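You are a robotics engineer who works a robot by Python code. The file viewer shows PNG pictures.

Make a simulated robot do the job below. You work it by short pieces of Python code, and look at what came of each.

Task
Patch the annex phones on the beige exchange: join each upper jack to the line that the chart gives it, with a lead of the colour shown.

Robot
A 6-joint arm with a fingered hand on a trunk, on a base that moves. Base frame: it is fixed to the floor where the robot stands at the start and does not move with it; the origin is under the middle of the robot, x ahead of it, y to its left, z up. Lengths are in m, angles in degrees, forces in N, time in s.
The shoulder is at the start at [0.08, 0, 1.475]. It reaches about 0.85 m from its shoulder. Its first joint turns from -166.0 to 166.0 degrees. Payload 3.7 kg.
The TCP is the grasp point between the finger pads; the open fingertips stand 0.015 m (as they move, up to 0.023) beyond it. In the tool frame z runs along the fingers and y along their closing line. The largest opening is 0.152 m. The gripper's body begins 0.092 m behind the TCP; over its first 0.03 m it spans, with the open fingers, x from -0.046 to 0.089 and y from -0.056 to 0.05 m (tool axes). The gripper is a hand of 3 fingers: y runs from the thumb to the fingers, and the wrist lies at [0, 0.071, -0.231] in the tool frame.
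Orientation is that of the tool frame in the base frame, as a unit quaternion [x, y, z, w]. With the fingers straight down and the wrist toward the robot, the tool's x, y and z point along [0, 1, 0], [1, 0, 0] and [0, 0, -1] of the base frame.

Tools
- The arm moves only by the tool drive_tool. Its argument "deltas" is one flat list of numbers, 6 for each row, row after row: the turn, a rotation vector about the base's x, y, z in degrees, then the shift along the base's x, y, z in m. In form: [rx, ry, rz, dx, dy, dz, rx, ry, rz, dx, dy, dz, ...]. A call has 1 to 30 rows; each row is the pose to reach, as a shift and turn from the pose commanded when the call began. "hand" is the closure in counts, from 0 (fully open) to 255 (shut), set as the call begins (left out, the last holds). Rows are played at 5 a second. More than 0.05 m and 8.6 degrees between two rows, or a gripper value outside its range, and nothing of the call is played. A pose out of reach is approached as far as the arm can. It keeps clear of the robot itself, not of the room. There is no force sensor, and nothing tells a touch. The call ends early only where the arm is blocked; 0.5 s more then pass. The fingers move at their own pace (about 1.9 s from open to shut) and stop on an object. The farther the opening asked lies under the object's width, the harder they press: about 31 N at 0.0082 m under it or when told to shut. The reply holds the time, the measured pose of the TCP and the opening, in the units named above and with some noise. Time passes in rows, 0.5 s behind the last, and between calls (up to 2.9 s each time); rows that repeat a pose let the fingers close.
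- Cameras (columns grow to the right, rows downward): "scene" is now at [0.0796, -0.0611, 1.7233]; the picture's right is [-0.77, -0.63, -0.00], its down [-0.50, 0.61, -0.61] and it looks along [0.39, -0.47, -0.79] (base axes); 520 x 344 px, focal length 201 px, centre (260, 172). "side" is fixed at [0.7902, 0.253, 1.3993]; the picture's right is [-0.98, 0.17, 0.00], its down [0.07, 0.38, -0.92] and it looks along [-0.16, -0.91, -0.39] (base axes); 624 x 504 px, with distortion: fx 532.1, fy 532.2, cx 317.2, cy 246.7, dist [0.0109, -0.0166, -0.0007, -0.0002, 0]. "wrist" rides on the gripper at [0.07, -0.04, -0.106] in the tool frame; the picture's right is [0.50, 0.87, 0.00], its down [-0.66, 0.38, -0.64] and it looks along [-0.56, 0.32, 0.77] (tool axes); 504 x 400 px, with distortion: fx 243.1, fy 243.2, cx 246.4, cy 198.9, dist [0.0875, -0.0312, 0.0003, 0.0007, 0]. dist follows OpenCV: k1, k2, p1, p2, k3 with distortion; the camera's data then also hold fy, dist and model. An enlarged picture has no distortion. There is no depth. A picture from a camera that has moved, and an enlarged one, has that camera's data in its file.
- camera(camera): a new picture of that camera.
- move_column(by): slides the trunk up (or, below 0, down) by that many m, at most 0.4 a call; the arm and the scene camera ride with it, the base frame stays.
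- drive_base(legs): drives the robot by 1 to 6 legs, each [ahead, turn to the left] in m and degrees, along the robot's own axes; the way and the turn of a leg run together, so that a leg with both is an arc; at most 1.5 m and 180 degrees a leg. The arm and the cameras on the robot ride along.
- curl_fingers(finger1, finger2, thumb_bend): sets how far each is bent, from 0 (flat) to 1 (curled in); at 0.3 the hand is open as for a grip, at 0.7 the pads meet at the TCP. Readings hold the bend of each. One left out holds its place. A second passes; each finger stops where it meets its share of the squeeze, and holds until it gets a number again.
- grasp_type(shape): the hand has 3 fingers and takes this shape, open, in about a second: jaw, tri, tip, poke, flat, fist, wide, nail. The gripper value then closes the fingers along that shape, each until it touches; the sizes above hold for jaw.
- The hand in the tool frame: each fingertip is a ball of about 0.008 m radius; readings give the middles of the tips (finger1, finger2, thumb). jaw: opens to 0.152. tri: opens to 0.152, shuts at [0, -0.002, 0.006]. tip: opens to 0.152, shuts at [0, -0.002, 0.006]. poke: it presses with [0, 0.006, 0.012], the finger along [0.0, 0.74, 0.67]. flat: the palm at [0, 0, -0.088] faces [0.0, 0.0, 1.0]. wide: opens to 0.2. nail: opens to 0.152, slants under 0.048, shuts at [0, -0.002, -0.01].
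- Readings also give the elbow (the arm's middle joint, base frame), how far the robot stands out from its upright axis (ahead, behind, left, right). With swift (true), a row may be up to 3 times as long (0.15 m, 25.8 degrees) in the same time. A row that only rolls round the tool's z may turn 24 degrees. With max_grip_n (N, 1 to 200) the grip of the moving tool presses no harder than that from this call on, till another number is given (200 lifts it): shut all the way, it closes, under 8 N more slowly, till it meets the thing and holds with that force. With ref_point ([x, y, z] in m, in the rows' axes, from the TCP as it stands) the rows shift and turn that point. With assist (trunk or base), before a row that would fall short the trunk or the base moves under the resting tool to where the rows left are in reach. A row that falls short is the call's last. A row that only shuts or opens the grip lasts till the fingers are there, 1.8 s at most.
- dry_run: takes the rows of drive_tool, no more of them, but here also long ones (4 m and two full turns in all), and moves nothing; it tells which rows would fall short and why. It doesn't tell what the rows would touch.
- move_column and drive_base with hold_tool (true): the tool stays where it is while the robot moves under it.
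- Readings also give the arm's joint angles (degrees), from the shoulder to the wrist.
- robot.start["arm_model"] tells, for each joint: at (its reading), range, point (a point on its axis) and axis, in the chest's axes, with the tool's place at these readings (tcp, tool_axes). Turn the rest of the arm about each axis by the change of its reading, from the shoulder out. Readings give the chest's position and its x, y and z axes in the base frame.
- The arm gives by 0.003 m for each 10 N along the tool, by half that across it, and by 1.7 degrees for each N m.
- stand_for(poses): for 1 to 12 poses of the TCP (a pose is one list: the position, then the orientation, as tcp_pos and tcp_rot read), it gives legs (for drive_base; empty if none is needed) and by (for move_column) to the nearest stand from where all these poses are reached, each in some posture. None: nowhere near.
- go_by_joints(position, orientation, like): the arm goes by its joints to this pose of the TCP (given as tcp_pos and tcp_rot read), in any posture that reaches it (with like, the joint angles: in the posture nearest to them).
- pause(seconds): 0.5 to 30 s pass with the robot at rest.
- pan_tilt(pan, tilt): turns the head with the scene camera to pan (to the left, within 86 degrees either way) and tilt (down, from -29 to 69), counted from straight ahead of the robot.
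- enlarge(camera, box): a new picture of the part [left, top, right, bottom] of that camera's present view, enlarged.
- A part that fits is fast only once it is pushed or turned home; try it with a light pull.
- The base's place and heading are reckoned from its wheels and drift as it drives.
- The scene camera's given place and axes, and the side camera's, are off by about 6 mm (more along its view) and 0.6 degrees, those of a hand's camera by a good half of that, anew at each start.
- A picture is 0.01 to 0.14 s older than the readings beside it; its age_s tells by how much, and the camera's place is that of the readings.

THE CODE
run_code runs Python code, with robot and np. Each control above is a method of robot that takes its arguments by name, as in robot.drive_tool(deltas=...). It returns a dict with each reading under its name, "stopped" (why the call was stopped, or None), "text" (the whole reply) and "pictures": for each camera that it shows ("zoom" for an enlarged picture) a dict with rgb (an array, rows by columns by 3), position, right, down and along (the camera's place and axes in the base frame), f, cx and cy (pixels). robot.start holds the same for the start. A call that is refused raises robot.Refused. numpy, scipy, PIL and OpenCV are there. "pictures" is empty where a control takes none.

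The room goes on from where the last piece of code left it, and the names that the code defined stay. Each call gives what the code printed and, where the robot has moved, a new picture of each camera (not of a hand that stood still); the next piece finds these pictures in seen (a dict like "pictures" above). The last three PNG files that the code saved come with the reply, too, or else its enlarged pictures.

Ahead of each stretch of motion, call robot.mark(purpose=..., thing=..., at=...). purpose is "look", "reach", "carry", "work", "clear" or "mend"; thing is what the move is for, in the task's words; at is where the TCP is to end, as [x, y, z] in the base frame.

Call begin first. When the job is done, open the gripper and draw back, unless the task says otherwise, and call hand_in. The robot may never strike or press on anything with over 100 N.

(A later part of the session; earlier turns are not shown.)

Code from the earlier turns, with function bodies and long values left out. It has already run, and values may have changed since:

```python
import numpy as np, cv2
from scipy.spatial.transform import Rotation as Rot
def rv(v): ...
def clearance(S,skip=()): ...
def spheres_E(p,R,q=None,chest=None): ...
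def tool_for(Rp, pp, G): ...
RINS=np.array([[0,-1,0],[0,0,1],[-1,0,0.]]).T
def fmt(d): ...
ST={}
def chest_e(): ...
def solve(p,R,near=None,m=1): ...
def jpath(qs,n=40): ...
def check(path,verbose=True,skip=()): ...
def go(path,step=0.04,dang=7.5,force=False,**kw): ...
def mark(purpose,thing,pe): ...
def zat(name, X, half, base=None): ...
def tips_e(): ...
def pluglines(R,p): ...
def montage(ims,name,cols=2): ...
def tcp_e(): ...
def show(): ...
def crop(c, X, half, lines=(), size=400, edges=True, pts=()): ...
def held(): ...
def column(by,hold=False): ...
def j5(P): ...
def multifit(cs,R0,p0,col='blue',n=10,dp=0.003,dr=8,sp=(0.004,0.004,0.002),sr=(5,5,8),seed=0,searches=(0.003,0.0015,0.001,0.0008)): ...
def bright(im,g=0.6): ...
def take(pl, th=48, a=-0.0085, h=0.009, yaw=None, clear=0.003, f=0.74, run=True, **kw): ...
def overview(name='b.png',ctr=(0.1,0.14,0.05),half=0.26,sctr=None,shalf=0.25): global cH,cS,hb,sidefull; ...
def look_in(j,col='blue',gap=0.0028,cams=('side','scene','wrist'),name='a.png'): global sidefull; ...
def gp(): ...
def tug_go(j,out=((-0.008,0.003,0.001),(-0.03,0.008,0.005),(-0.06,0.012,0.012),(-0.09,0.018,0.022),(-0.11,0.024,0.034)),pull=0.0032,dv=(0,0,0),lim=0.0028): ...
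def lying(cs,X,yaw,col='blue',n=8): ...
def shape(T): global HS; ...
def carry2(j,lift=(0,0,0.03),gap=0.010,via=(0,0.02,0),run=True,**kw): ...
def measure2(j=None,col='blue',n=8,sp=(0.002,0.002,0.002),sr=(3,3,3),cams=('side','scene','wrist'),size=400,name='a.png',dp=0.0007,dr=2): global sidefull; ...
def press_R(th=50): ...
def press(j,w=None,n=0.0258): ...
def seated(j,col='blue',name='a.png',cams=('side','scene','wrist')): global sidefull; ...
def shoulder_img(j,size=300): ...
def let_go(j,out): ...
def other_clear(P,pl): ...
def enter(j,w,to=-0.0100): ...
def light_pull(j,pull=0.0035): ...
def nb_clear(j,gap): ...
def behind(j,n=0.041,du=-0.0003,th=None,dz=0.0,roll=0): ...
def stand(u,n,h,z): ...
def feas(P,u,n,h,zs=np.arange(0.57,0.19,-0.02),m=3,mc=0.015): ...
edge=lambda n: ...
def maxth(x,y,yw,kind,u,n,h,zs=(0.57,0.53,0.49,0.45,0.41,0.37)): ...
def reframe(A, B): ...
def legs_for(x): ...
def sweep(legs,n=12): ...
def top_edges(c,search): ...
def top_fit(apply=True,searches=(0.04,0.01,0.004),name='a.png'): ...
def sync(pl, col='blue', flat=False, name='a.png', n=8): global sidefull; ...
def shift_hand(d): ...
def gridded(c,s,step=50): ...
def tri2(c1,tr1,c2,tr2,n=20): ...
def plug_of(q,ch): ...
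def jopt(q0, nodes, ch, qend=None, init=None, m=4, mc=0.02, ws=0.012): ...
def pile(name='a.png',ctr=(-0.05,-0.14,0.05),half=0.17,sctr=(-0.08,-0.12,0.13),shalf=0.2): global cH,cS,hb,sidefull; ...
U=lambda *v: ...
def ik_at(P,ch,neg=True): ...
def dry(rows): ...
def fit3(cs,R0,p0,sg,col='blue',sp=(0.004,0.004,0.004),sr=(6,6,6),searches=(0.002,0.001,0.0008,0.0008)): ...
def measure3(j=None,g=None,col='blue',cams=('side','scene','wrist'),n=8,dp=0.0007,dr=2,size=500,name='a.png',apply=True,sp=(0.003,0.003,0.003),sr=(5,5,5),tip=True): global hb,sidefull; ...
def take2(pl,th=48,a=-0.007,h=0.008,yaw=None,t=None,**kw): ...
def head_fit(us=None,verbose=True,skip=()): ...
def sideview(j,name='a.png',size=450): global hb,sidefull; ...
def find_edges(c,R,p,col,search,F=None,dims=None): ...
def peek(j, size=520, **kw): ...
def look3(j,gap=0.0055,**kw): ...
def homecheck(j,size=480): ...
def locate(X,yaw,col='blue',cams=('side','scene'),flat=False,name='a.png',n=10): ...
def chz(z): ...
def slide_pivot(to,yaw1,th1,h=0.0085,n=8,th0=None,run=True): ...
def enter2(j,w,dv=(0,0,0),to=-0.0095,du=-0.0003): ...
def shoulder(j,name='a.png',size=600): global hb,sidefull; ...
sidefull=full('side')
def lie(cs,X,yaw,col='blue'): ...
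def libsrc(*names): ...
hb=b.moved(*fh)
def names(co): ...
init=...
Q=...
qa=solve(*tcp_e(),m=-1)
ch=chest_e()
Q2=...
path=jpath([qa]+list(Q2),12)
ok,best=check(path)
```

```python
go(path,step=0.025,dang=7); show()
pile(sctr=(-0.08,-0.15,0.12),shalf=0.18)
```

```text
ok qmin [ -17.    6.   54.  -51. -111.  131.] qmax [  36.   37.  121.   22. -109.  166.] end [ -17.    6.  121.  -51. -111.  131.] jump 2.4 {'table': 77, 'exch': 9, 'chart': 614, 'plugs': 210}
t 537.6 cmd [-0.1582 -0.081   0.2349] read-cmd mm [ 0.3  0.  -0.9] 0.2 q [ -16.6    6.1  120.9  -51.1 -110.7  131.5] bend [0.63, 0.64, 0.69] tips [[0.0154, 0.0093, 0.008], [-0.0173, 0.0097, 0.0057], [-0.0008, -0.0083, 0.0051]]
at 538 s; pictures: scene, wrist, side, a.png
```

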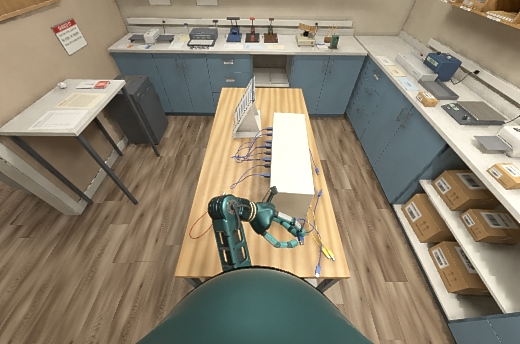

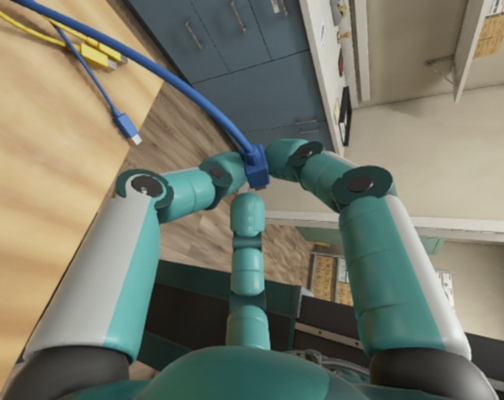

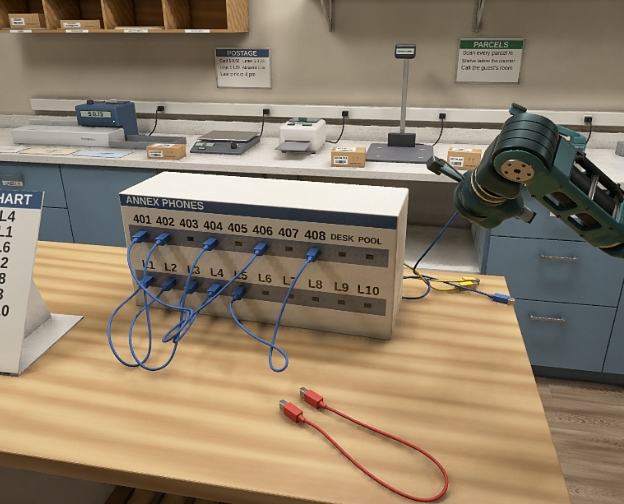

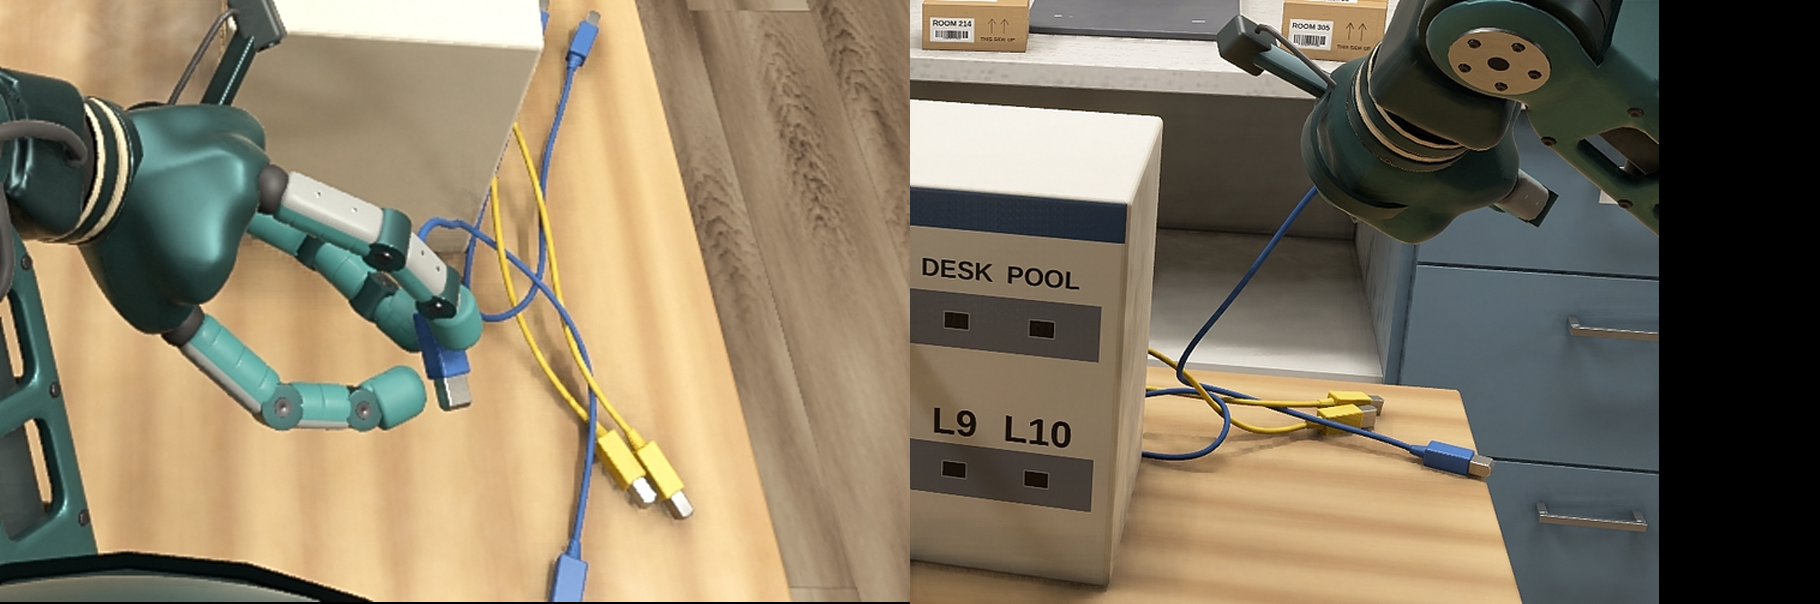

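```python
qa=solve(*tcp_e(),m=-1)
Q3=jopt(qa,[((-0.125,-0.055,0.33),0.012,None,None),((-0.10,-0.02,0.42),0.015,None,None),((-0.08,0.02,0.50),0.02,None,None),((-0.06,0.06,0.56),0.02,U(-1,0,0,0.3),U(0,-0.5,1,0.3))],ch,init=[Q[2],Q[3],(Q[3]+Q[4])/2,Q[4]],mc=0.03)
path=jpath([qa]+list(Q3),20); ok,best=check(path)
mark('carry',ST['what']+' out of the pile',path[-1][0])
go(path[:22],step=0.025,dang=7); show()
pile(sctr=(-0.08,-0.15,0.14),shalf=0.19)
```

```text
[ -30    7  129  -63 -108  106] [-0.125 -0.055  0.33 ] a [-0.61 -0.78 -0.17] w [-0.79  0.61  0.02] {'table': 216, 'exch': 114}
[ -37    6  135  -72 -101   79] [-0.1  -0.02  0.42] a [-0.36 -0.92  0.17] w [-0.93  0.35 -0.08] {'table': 219, 'exch': 164}
[-39   7 140 -77 -92  50] [-0.08  0.02  0.5 ] a [-0.17 -0.81  0.57] w [-0.99  0.14 -0.1 ] {'table': 220, 'exch': 219}
[-37   8 143 -78 -82  20] [-0.059  0.061  0.559] a [-0.04 -0.46  0.89] w [-1.    0.05 -0.02] {'table': 217, 'exch': 248}
ok qmin [ -39.    6.  122.  -78. -110.   20.] qmax [-17.   8. 143. -52. -82. 130.] end [-37.   8. 143. -78. -82.  20.] jump 1.5 {'table': 211, 'exch': 83, 'chart': 610, 'plugs': 220}
ok qmin [ -31.    6.  122.  -64. -110.  104.] qmax [ -17.    7.  130.  -52. -107.  130.] end [ -31.    7.  130.  -64. -107.  104.] jump 1.5 {'table': 211, 'exch': 83, 'chart': 610, 'plugs': 220}
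t 539.3 cmd [-0.1267 -0.0379  0.3334] read-cmd mm [ 0.1  1.  -0.4] 0.6 q [ -31.5    6.8  129.1  -64.8 -107.4  104.9] bend [0.63, 0.64, 0.69] tips [[0.016, 0.0103, 0.0086], [-0.0173, 0.0097, 0.0057], [-0.0008, -0.0083, 0.0051]]
at 541 s; pictures: scene, wrist, side, a.png
```

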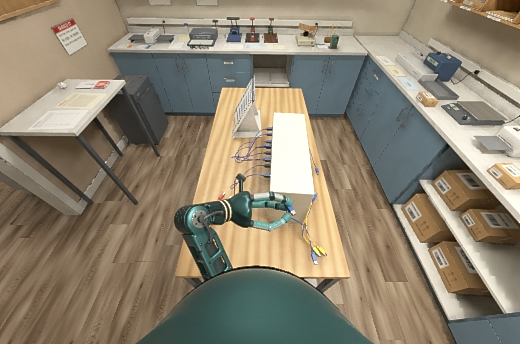

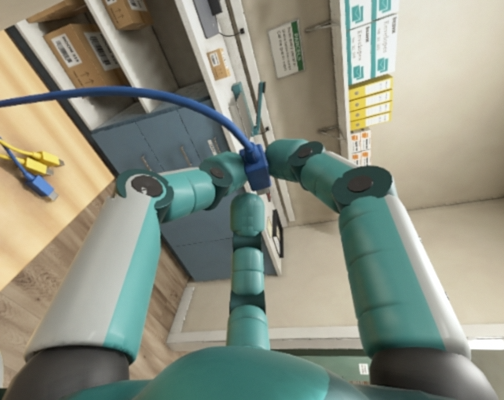

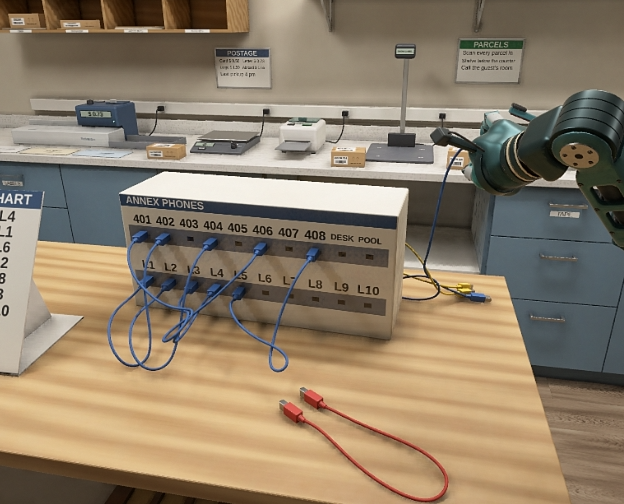

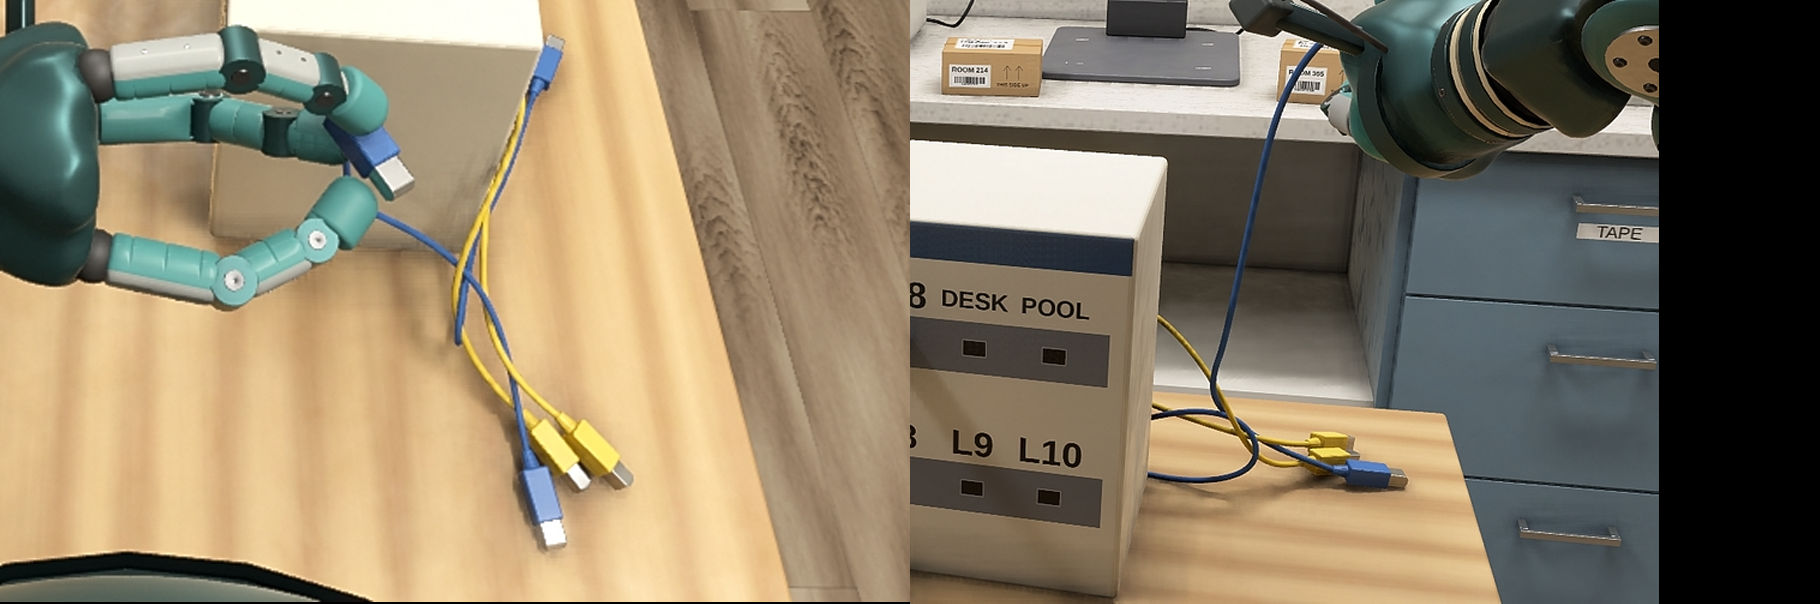

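```python
g=held(); cw=zat('wrist',g[1],0.03); cs_=zat('scene',g[1],0.035,hb)
wq=multifit([cw],*g,col='blue',sp=(0.002,0.002,0.002),sr=(10,10,10),n=16,dp=0.001,dr=8)
print('rel rot',Rot.from_matrix(g[0].T@wq[0]).as_rotvec(degrees=True).round(1),'shift',((wq[1]-g[1])@g[0]*1e3).round(1))
p_,R_e=tcp_e(); print('pinch in plug',(((tips_e()[[0,2]]-wq[1])@wq[0])*1e3).round(1).tolist())
montage([bright(crop(cw,g[1],0.025,pluglines(*wq),size=700),0.7),crop(cs_,g[1],0.035,pluglines(*wq),size=700,edges=False)],'a.png')
```

```text
score 31.0 plug: n [32] inl 32 med 0.19 rot [  3.1 -19.1  -6.5] shift mm [-0.95  0.62  2.76]
rel rot [ -6.7 -16.4  -1.5] shift [-0.2 -0.1  2. ]
pinch in plug [[-4.7, 12.8, 2.3], [-6.0, -12.5, 1.9]]
at 541 s; pictures: a.png
```

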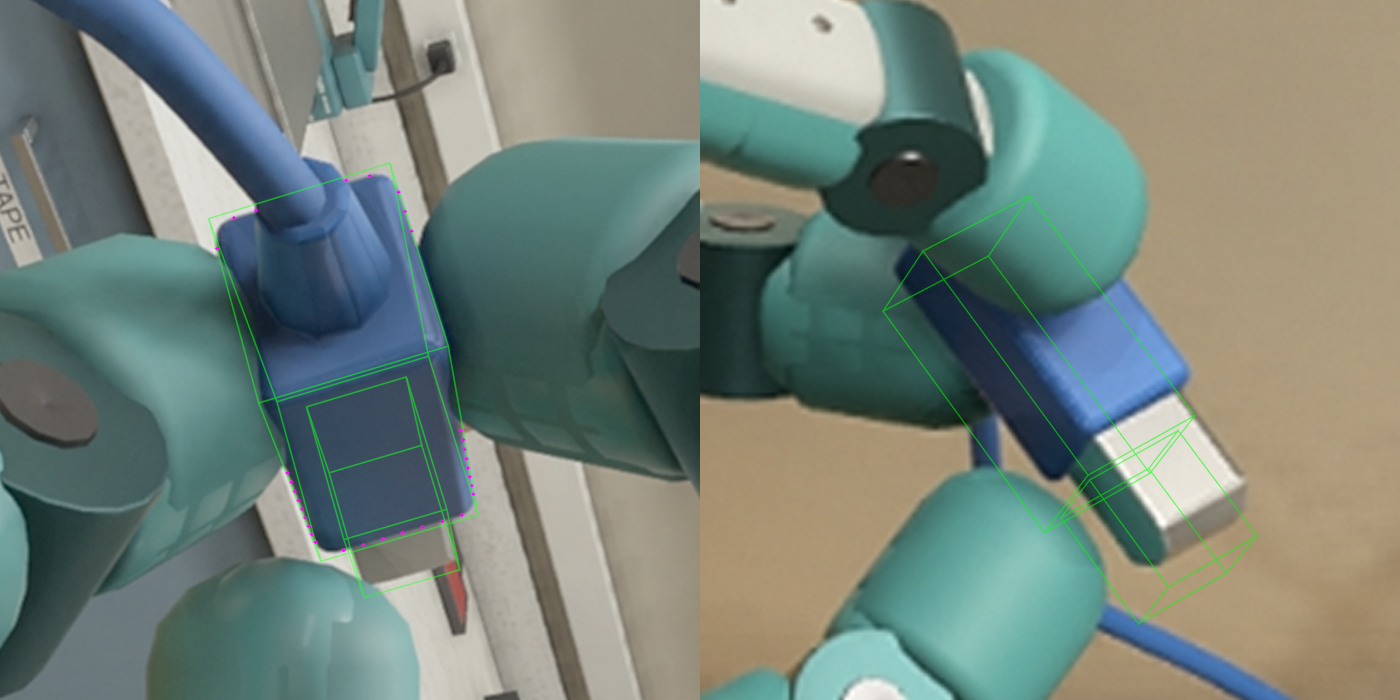

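```python
qa=solve(*tcp_e(),m=-1); Gnom=ST['G']
Q3=jopt(qa,[((-0.11,-0.06,0.355),0.012,None,U(-0.4,-0.7,0.5,0.25)),((-0.10,-0.06,0.39),0.012,U(-1,0,-0.1,0.4),U(-0.2,-0.2,1,0.2)),((-0.085,-0.04,0.46),0.015,U(-1,0,-0.1,0.4),U(-0.15,0.05,1,0.2)),((-0.06,0.0,0.56),0.02,U(-1,0,0,0.3),U(-0.1,0,1,0.25))],ch,init=[qa+[5,-5,0,-5,10,-30],qa+[10,-15,0,-10,25,-70],qa+[10,-15,0,-10,30,-90],Q[4]],mc=0.03)
path=jpath([qa]+list(Q3),20); ok,best=check(path)
```

```text
[-28 -11 117 -84 -81  95] [-0.11  -0.06   0.355] a [-0.4  -0.74  0.54] w [-0.92  0.34 -0.22] {'table': 210, 'exch': 98}
[  -8  -22  119 -101  -54   74] [-0.1   -0.059  0.39 ] a [-0.17 -0.23  0.96] w [-0.97  0.18 -0.13] {'table': 197, 'exch': 92}
[ -1 -20 131 -96 -41  50] [-0.085 -0.039  0.461] a [-0.11  0.01  0.99] w [-0.98  0.15 -0.11] {'table': 246, 'exch': 117}
[ -6  -7 143 -70 -43  15] [-0.06   0.     0.557] a [-0.14  0.01  0.99] w [-0.99  0.05 -0.14] {'table': 242, 'exch': 183}
ok qmin [ -31.  -22.  117. -101. -106.   15.] qmax [ -1.   6. 143. -66. -41. 104.] end [ -6.  -7. 143. -70. -43.  15.] jump 1.7 {'table': 196, 'exch': 90, 'chart': 615, 'plugs': 224}
at 541 s; pictures: none, as the robot has not moved
```

```python
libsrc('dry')
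dry(path[:42])
```

```text
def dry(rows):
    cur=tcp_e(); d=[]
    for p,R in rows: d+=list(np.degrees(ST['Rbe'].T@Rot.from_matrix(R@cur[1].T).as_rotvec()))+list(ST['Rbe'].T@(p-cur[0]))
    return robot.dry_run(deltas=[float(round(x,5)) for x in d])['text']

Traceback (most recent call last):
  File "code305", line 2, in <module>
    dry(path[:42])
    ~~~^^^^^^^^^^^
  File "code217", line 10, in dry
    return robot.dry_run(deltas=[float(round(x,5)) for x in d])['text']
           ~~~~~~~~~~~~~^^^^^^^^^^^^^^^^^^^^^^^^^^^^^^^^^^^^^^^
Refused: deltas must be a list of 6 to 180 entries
at 541 s; pictures: none, as the robot has not moved
```

```python
print(dry(path[3::4]))
```

```text
every row is in reach
fingertips at the last pose, as now bent (base frame): [[0.462, -0.409, 1.453], [0.432, -0.418, 1.466], [0.448, -0.431, 1.45]]
at 541 s; pictures: scene, wrist, side
```

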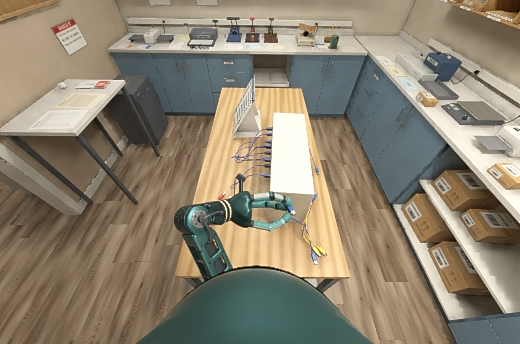

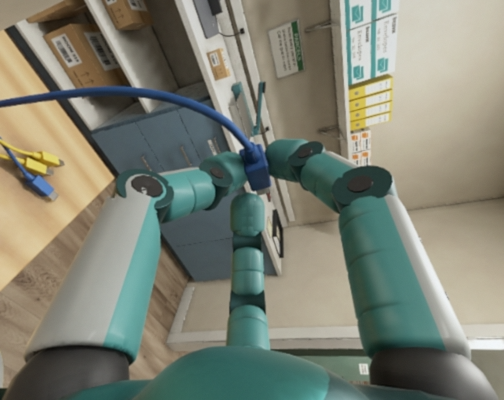

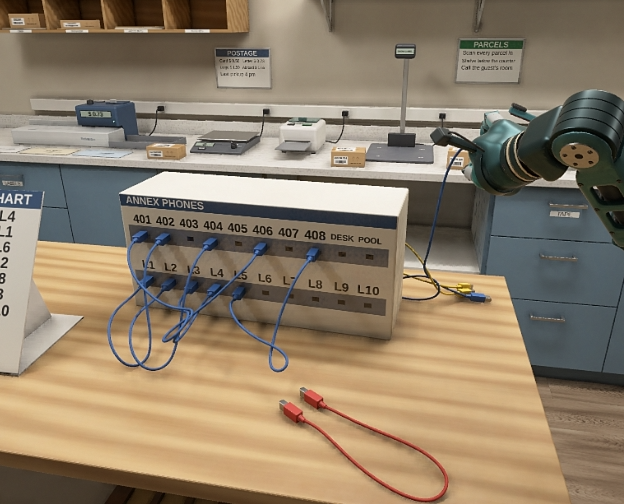

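```python
mark('carry',ST['what']+' out of the pile',path[-1][0])
go(path[:48],step=0.025,dang=8); show()
pile(sctr=(-0.08,-0.15,0.14),shalf=0.19)
```

```text
ok qmin [ -31.  -22.  117. -101. -106.   65.] qmax [ -4.   6. 129. -66. -47. 104.] end [  -4.  -21.  123. -100.  -47.   65.] jump 1.6 {'table': 196, 'exch': 90, 'chart': 615, 'plugs': 224}
t 544.1 cmd [-0.0973 -0.0534  0.402 ] read-cmd mm [-0.8  1.5 -2.5] 0.4 q [  -4.2  -21.4  122.5 -100.8  -46.4   66.3] bend [0.63, 0.64, 0.69] tips [[0.0167, 0.0098, 0.0093], [-0.0173, 0.0097, 0.0057], [0.0002, -0.0074, 0.0049]]
at 545 s; pictures: scene, wrist, side, a.png
```

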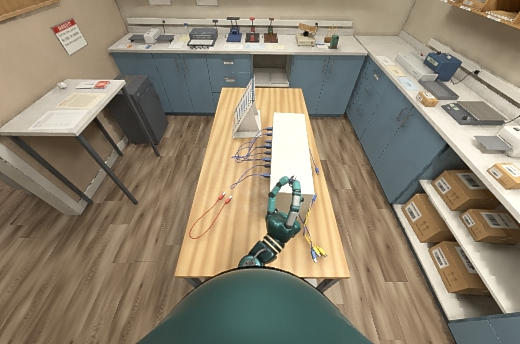

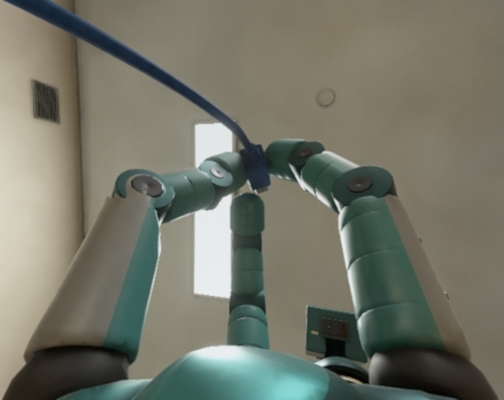

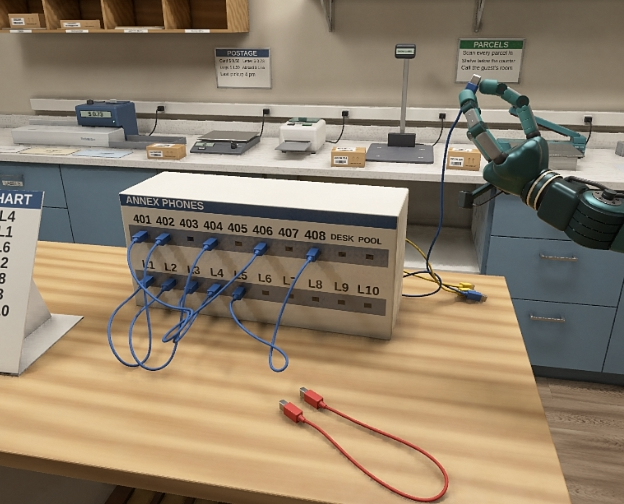

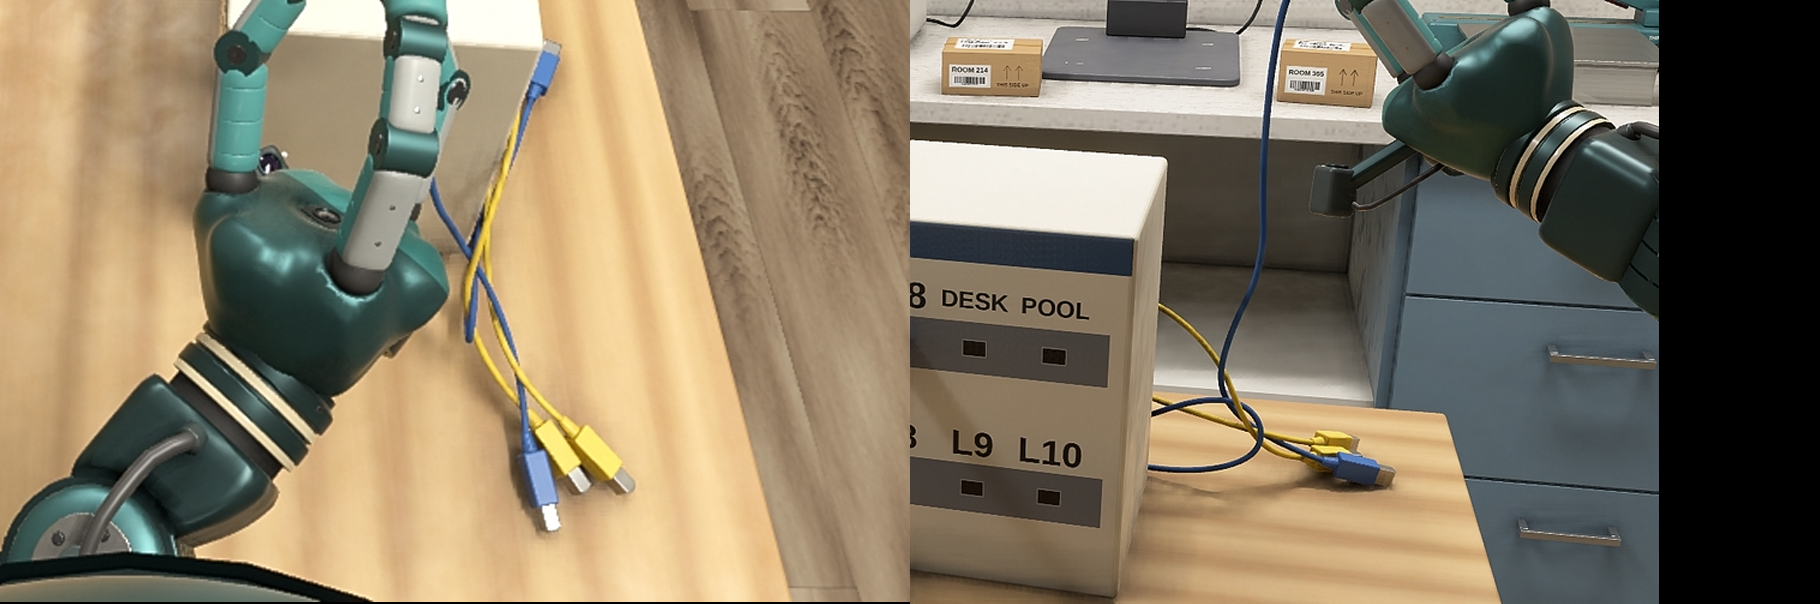

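```python
g=held(); p_,R_e=tcp_e(); pc=tips_e()[[0,2]].mean(0)
Rg=g[0]@rv([0,np.radians(-25),0]); gg=(Rg,pc+Rg@[0.005,0,-0.001])
cw=zat('wrist',g[1],0.03); cs_=zat('scene',g[1],0.04,hb); c3=zat('side',g[1],0.045,sidefull)
wq=multifit([cw],*gg,col='blue',sp=(0.002,0.002,0.002),sr=(10,10,10),n=20,dp=0.001,dr=8)
print('rel rot',Rot.from_matrix(g[0].T@wq[0]).as_rotvec(degrees=True).round(1),'shift',((wq[1]-g[1])@g[0]*1e3).round(1))
print('pinch in plug',(((tips_e()[[0,2]]-wq[1])@wq[0])*1e3).round(1).tolist())
montage([bright(crop(cw,g[1],0.025,pluglines(*wq),size=600),0.5),crop(cs_,g[1],0.04,size=600,edges=False),crop(c3,g[1],0.045,pluglines(*wq),size=600,edges=False)],'a.png',cols=3)
```

```text
score 28.9 plug: n [34] inl 31 med 0.47 rot [-21.2  -3.5  -4.8] shift mm [ 9.11 -3.43 -5.33]
rel rot [ -6.9 -18.1  -2. ] shift [ 8.  -0.3 -0.2]
pinch in plug [[-12.3, 12.5, 6.1], [-13.1, -11.7, 6.9]]
at 545 s; pictures: a.png
```

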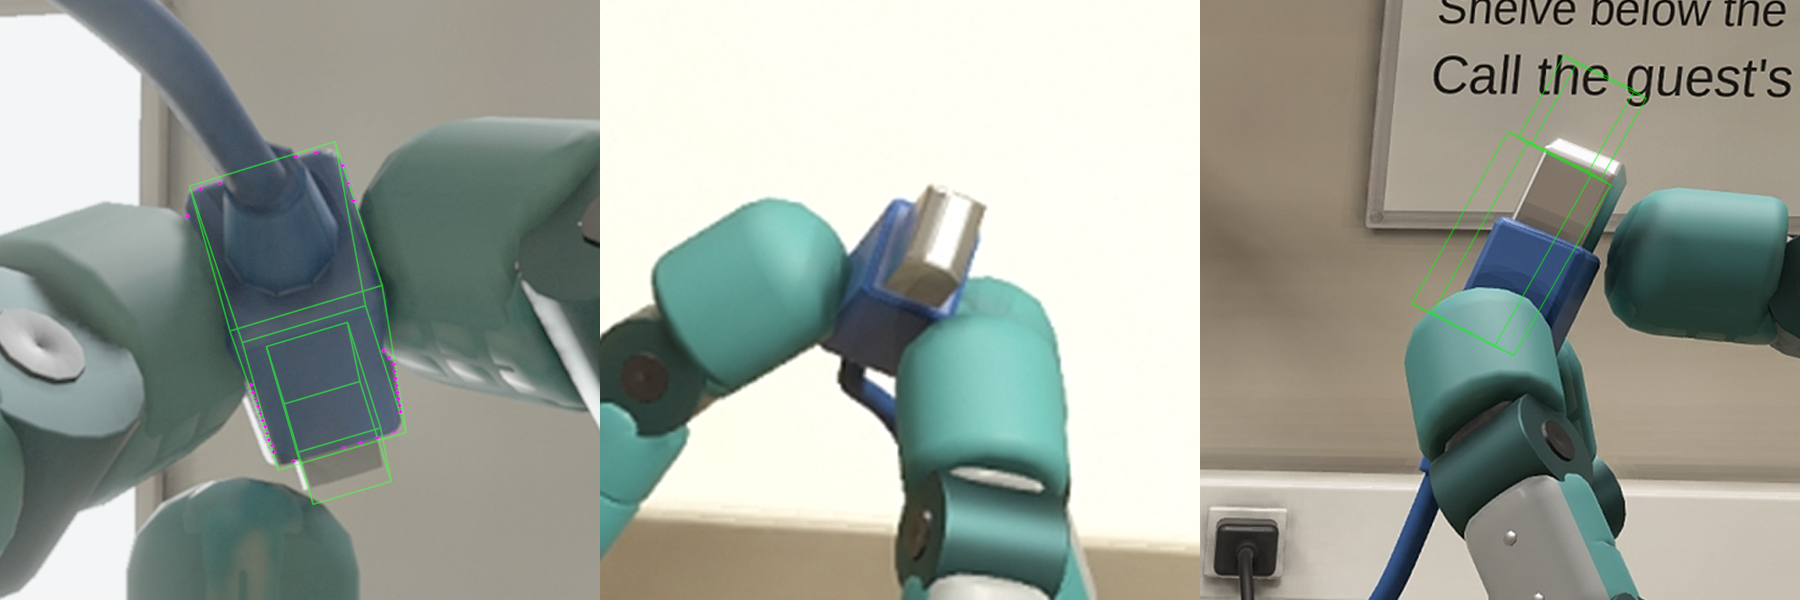

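```python
go(path[48:68],step=0.02,dang=7); show()
pile(sctr=(-0.08,-0.15,0.14),shalf=0.19)
```

```text
ok qmin [ -4. -21. 124. -99. -45.  33.] qmax [ -1. -16. 138. -87. -41.  63.] end [ -2. -16. 138. -87. -41.  33.] jump 3.1 {'table': 220, 'exch': 94, 'chart': 652, 'plugs': 237}
t 546.4 cmd [-0.088  -0.0361  0.4978] read-cmd mm [ 0.6 -0.2 -1.4] 0.2 q [ -1.8 -15.8 137.4 -86.9 -40.5  33.9] bend [0.63, 0.64, 0.69] tips [[0.0167, 0.0098, 0.0093], [-0.0173, 0.0097, 0.0057], [0.0002, -0.0074, 0.0049]]
at 548 s; pictures: scene, wrist, side, a.png
```

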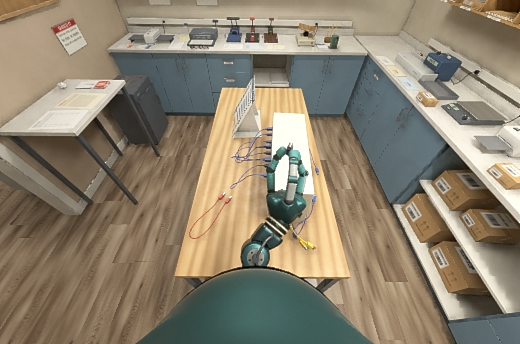

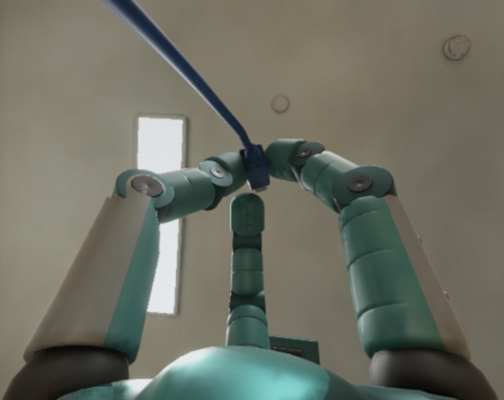

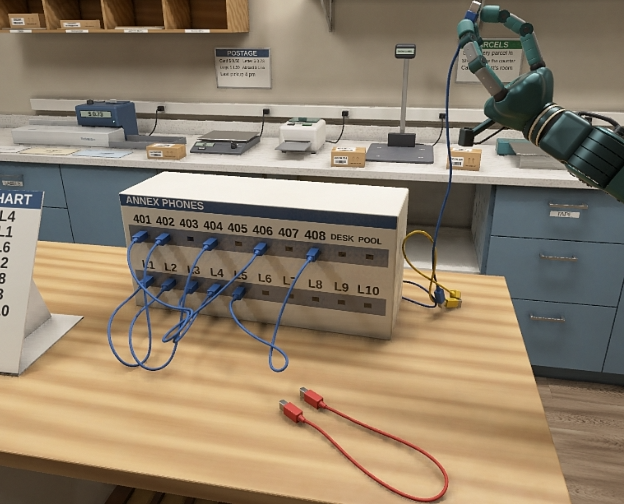

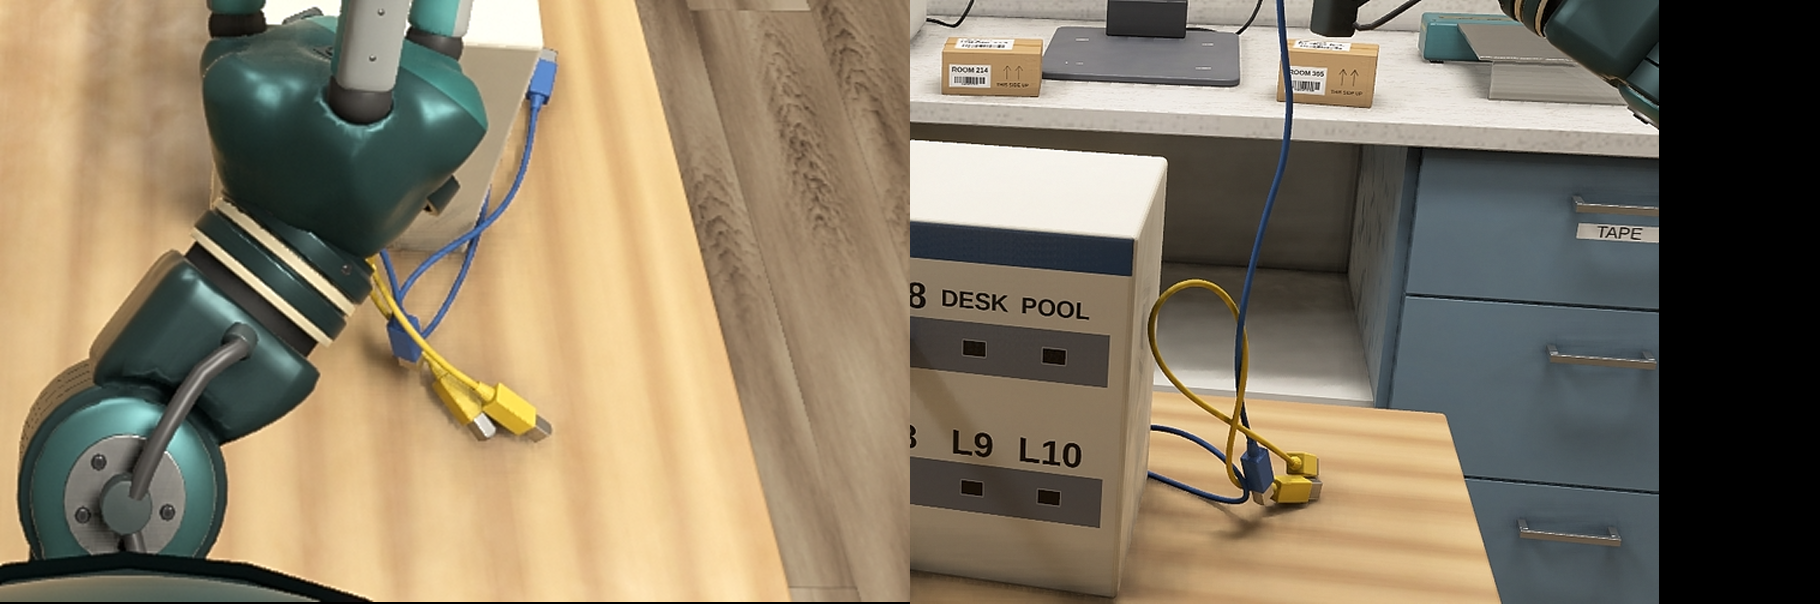

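```python
X=(-0.06,-0.12,0.08)
c3=zat('side',X,0.09,sidefull); c4=zat('scene',(-0.06,-0.14,0.03),0.08,hb)
montage([bright(crop(c3,X,0.09,size=950,edges=False),0.75),crop(c4,(-0.06,-0.14,0.03),0.08,size=950,edges=False)],'a.png')
```

```text
at 548 s; pictures: a.png
```

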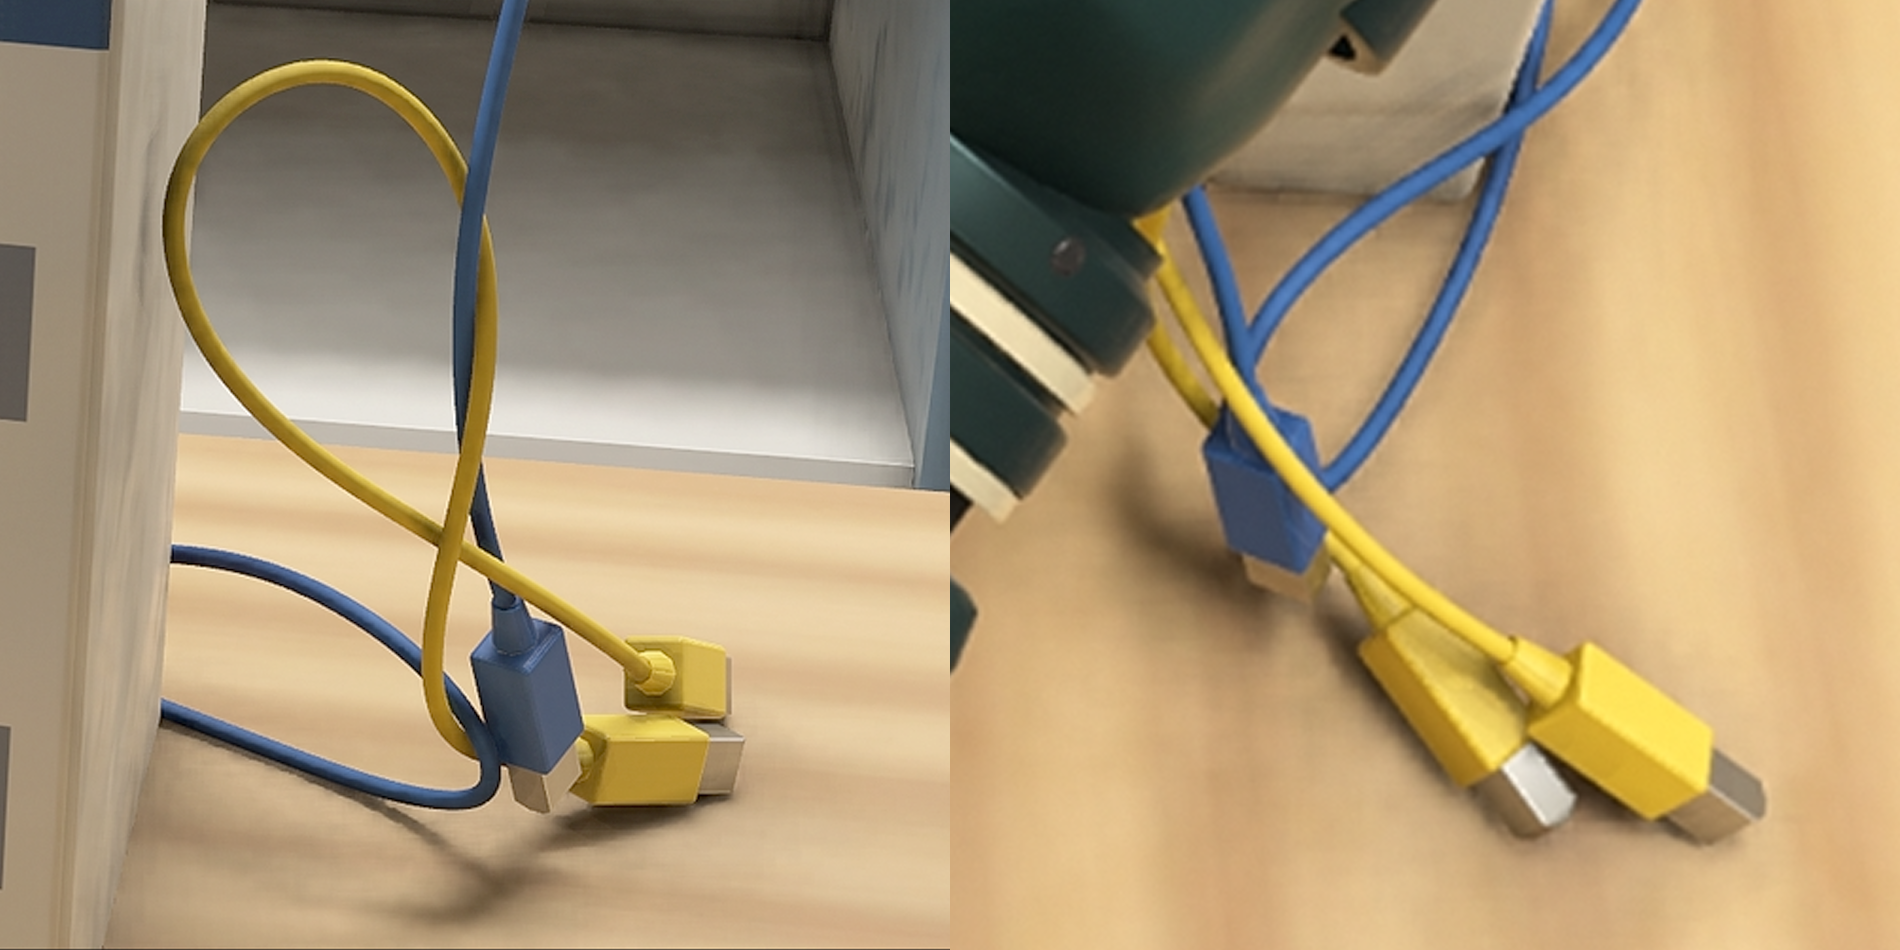

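```python
qa=solve(*tcp_e(),m=-1)
Q4=jopt(qa,[((-0.065,-0.01,0.555),0.012,U(-1,0,0,0.3),U(-0.05,0,1,0.25)),((-0.05,0.03,0.60),0.012,U(-1,0,0,0.3),U(0,0,1,0.25))],ch,init=[Q3[3],Q3[3]],mc=0.03)
path=jpath([qa]+list(Q4),20); ok,best=check(path); print(dry(path[3::4]))
if ok:
    mark('carry',ST['what']+' out of the pile',path[-1][0]); go(path,step=0.015,dang=6); show()
pile(sctr=(-0.08,-0.1,0.14),shalf=0.19)
```

```text
[ -8  -7 143 -74 -47  17] [-0.064 -0.01   0.554] a [-0.13 -0.    0.99] w [-0.98  0.12 -0.13] {'table': 242, 'exch': 182}
[-17   4 143 -75 -55   6] [-0.048  0.031  0.599] a [-0.14  0.    0.99] w [-0.98  0.13 -0.14] {'table': 219, 'exch': 222}
ok qmin [-17. -15. 138. -86. -55.   6.] qmax [ -2.   4. 143. -74. -41.  32.] end [-17.   4. 143. -75. -55.   6.] jump 1.6 {'table': 218, 'exch': 148, 'chart': 632, 'plugs': 282}
every row is in reach
fingertips at the last pose, as now bent (base frame): [[0.486, -0.387, 1.494], [0.455, -0.395, 1.507], [0.471, -0.407, 1.491]]
ok qmin [-17. -15. 138. -86. -55.   6.] qmax [ -2.   4. 143. -74. -41.  32.] end [-17.   4. 143. -75. -55.   6.] jump 1.6 {'table': 218, 'exch': 148, 'chart': 632, 'plugs': 282}
t 550.7 cmd [-0.058   0.0265  0.5897] read-cmd mm [-1.2  1.6 -2.3] 0.4 q [-17.5   2.9 143.  -76.1 -55.    7.5] bend [0.63, 0.64, 0.69] tips [[0.0167, 0.0098, 0.0093], [-0.0173, 0.0097, 0.0057], [0.0002, -0.0074, 0.0049]]
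at 553 s; pictures: scene, wrist, side, a.png
```

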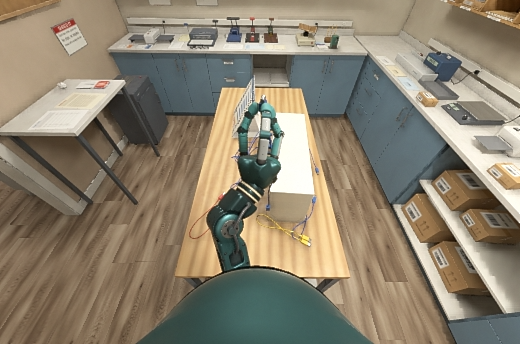

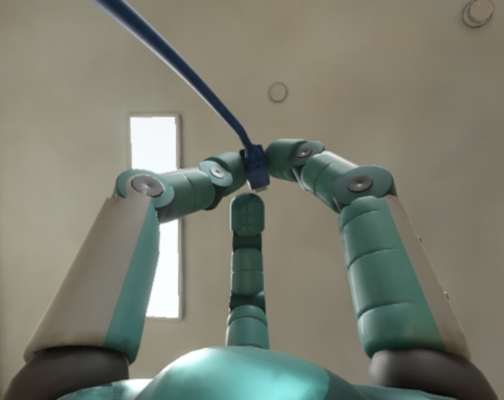

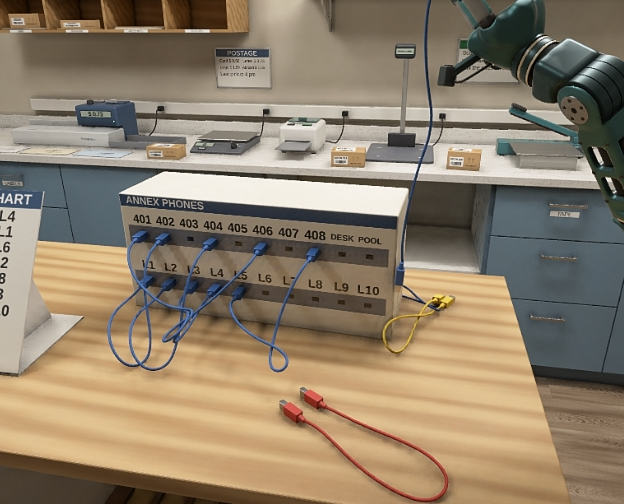

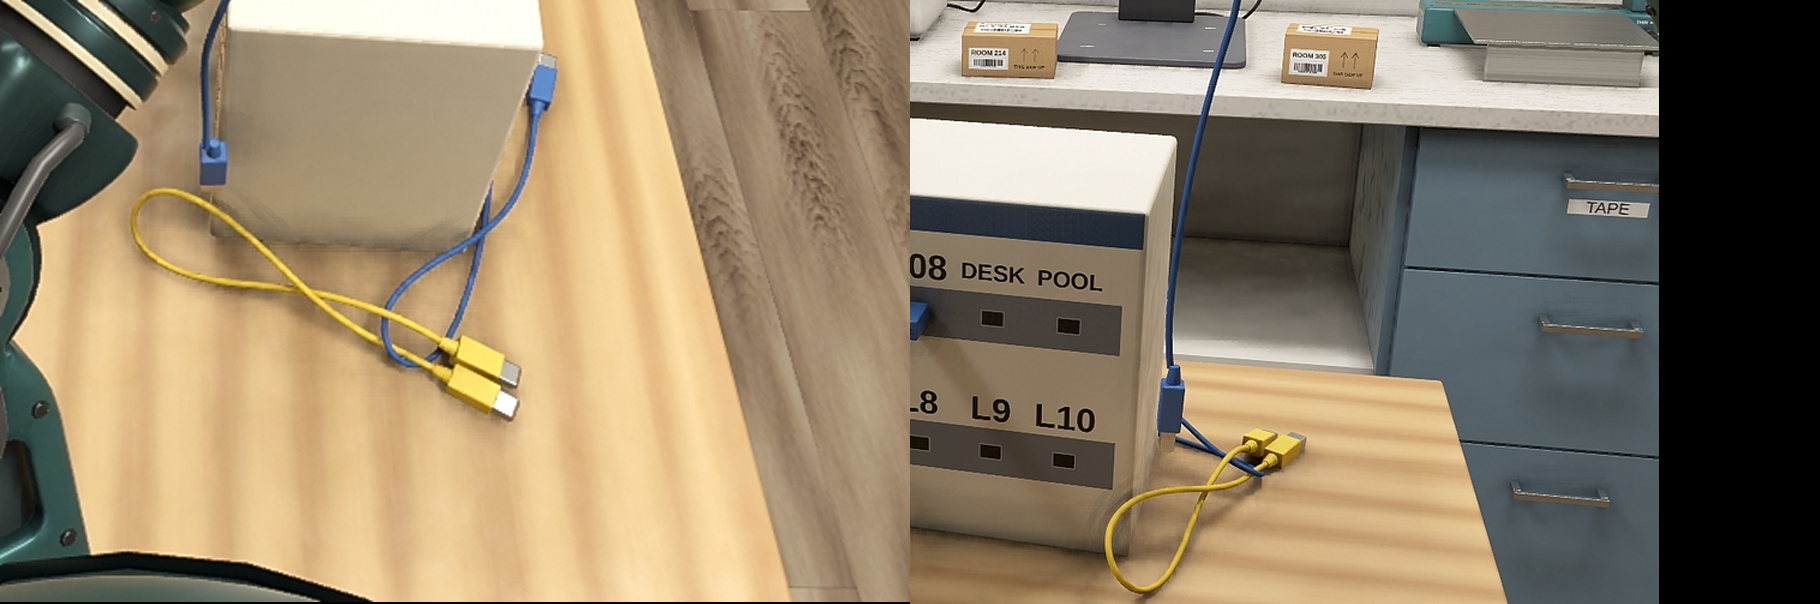

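```python
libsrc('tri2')
b,fh=head_fit(); 
qa=solve(*tcp_e(),m=-1); ch=chest_e(); print(ch[1])
zt=0.42; dz=ch[1][2]-zt
Pend=tool_for(RINS,np.array((0.075,0.065,0.08+dz)),Gnom); qe=ik_at(Pend,ch); print(qe.round())
Pl=(Pend[0]-[0,0,dz],Pend[1]); print(fmt(clearance(spheres_E(*Pl,qe,chz(zt)))))
W_=U(-1,0,0,0.15)
Q5=jopt(qa,[((-0.12,0.11,0.54),0.012,U(-1,0,0,0.25),U(0,0,1,0.3)),((-0.155,0.125,0.475),0.006,W_,U(0,-0.1,1,0.3)),((-0.11,0.125,0.44),0.008,W_,U(0.1,-0.25,1,0.3)),((-0.04,0.115,0.38),0.01,W_,U(0.1,-0.6,0.8,0.3)),((0.03,0.09,0.305),0.01,W_,U(0.05,-0.9,0.4,0.3))],ch,qend=qe,init=[[-30,-5,140,-70,-60,30],[-40,-15,135,-70,-65,50],[-40,-10,130,-70,-70,60],[-35,0,120,-60,-70,80],[-30,5,105,-55,-70,95]],mc=0.03)
path=jpath([qa]+list(Q5)+[qe],15); ok,best=check(path); print(dry(path[2::4]))
```

```text
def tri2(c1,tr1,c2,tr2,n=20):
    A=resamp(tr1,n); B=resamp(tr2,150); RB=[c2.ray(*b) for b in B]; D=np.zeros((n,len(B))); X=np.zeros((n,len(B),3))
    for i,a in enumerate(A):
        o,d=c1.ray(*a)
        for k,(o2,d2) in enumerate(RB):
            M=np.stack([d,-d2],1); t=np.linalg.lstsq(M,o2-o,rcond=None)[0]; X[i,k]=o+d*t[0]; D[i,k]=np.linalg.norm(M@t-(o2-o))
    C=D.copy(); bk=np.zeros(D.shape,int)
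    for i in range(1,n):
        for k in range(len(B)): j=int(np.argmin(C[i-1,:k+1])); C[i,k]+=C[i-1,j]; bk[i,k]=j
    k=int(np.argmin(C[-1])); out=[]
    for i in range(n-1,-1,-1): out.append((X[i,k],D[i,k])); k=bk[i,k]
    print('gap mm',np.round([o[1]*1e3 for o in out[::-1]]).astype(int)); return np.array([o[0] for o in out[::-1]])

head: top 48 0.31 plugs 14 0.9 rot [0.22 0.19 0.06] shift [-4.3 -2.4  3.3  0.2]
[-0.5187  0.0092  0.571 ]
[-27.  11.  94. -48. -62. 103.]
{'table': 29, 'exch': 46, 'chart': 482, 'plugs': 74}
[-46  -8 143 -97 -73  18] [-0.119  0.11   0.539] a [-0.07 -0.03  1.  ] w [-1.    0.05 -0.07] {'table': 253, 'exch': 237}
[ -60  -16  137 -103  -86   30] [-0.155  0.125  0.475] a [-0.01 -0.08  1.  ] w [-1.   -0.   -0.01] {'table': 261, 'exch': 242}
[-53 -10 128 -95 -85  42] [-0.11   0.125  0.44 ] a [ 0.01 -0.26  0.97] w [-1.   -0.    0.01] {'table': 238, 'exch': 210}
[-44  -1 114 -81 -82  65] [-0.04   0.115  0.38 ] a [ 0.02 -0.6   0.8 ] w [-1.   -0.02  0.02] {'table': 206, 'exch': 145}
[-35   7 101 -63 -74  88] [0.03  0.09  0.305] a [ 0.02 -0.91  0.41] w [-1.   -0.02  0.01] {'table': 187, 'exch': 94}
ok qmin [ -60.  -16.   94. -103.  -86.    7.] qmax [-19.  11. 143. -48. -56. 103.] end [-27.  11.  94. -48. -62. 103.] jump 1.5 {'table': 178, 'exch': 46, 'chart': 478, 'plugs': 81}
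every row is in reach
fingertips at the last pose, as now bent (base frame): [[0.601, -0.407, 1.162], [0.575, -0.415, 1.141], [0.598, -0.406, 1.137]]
at 558 s; pictures: scene, wrist, side, 2285_zoom.png, 2286_zoom.png, 2287_zoom.png
```

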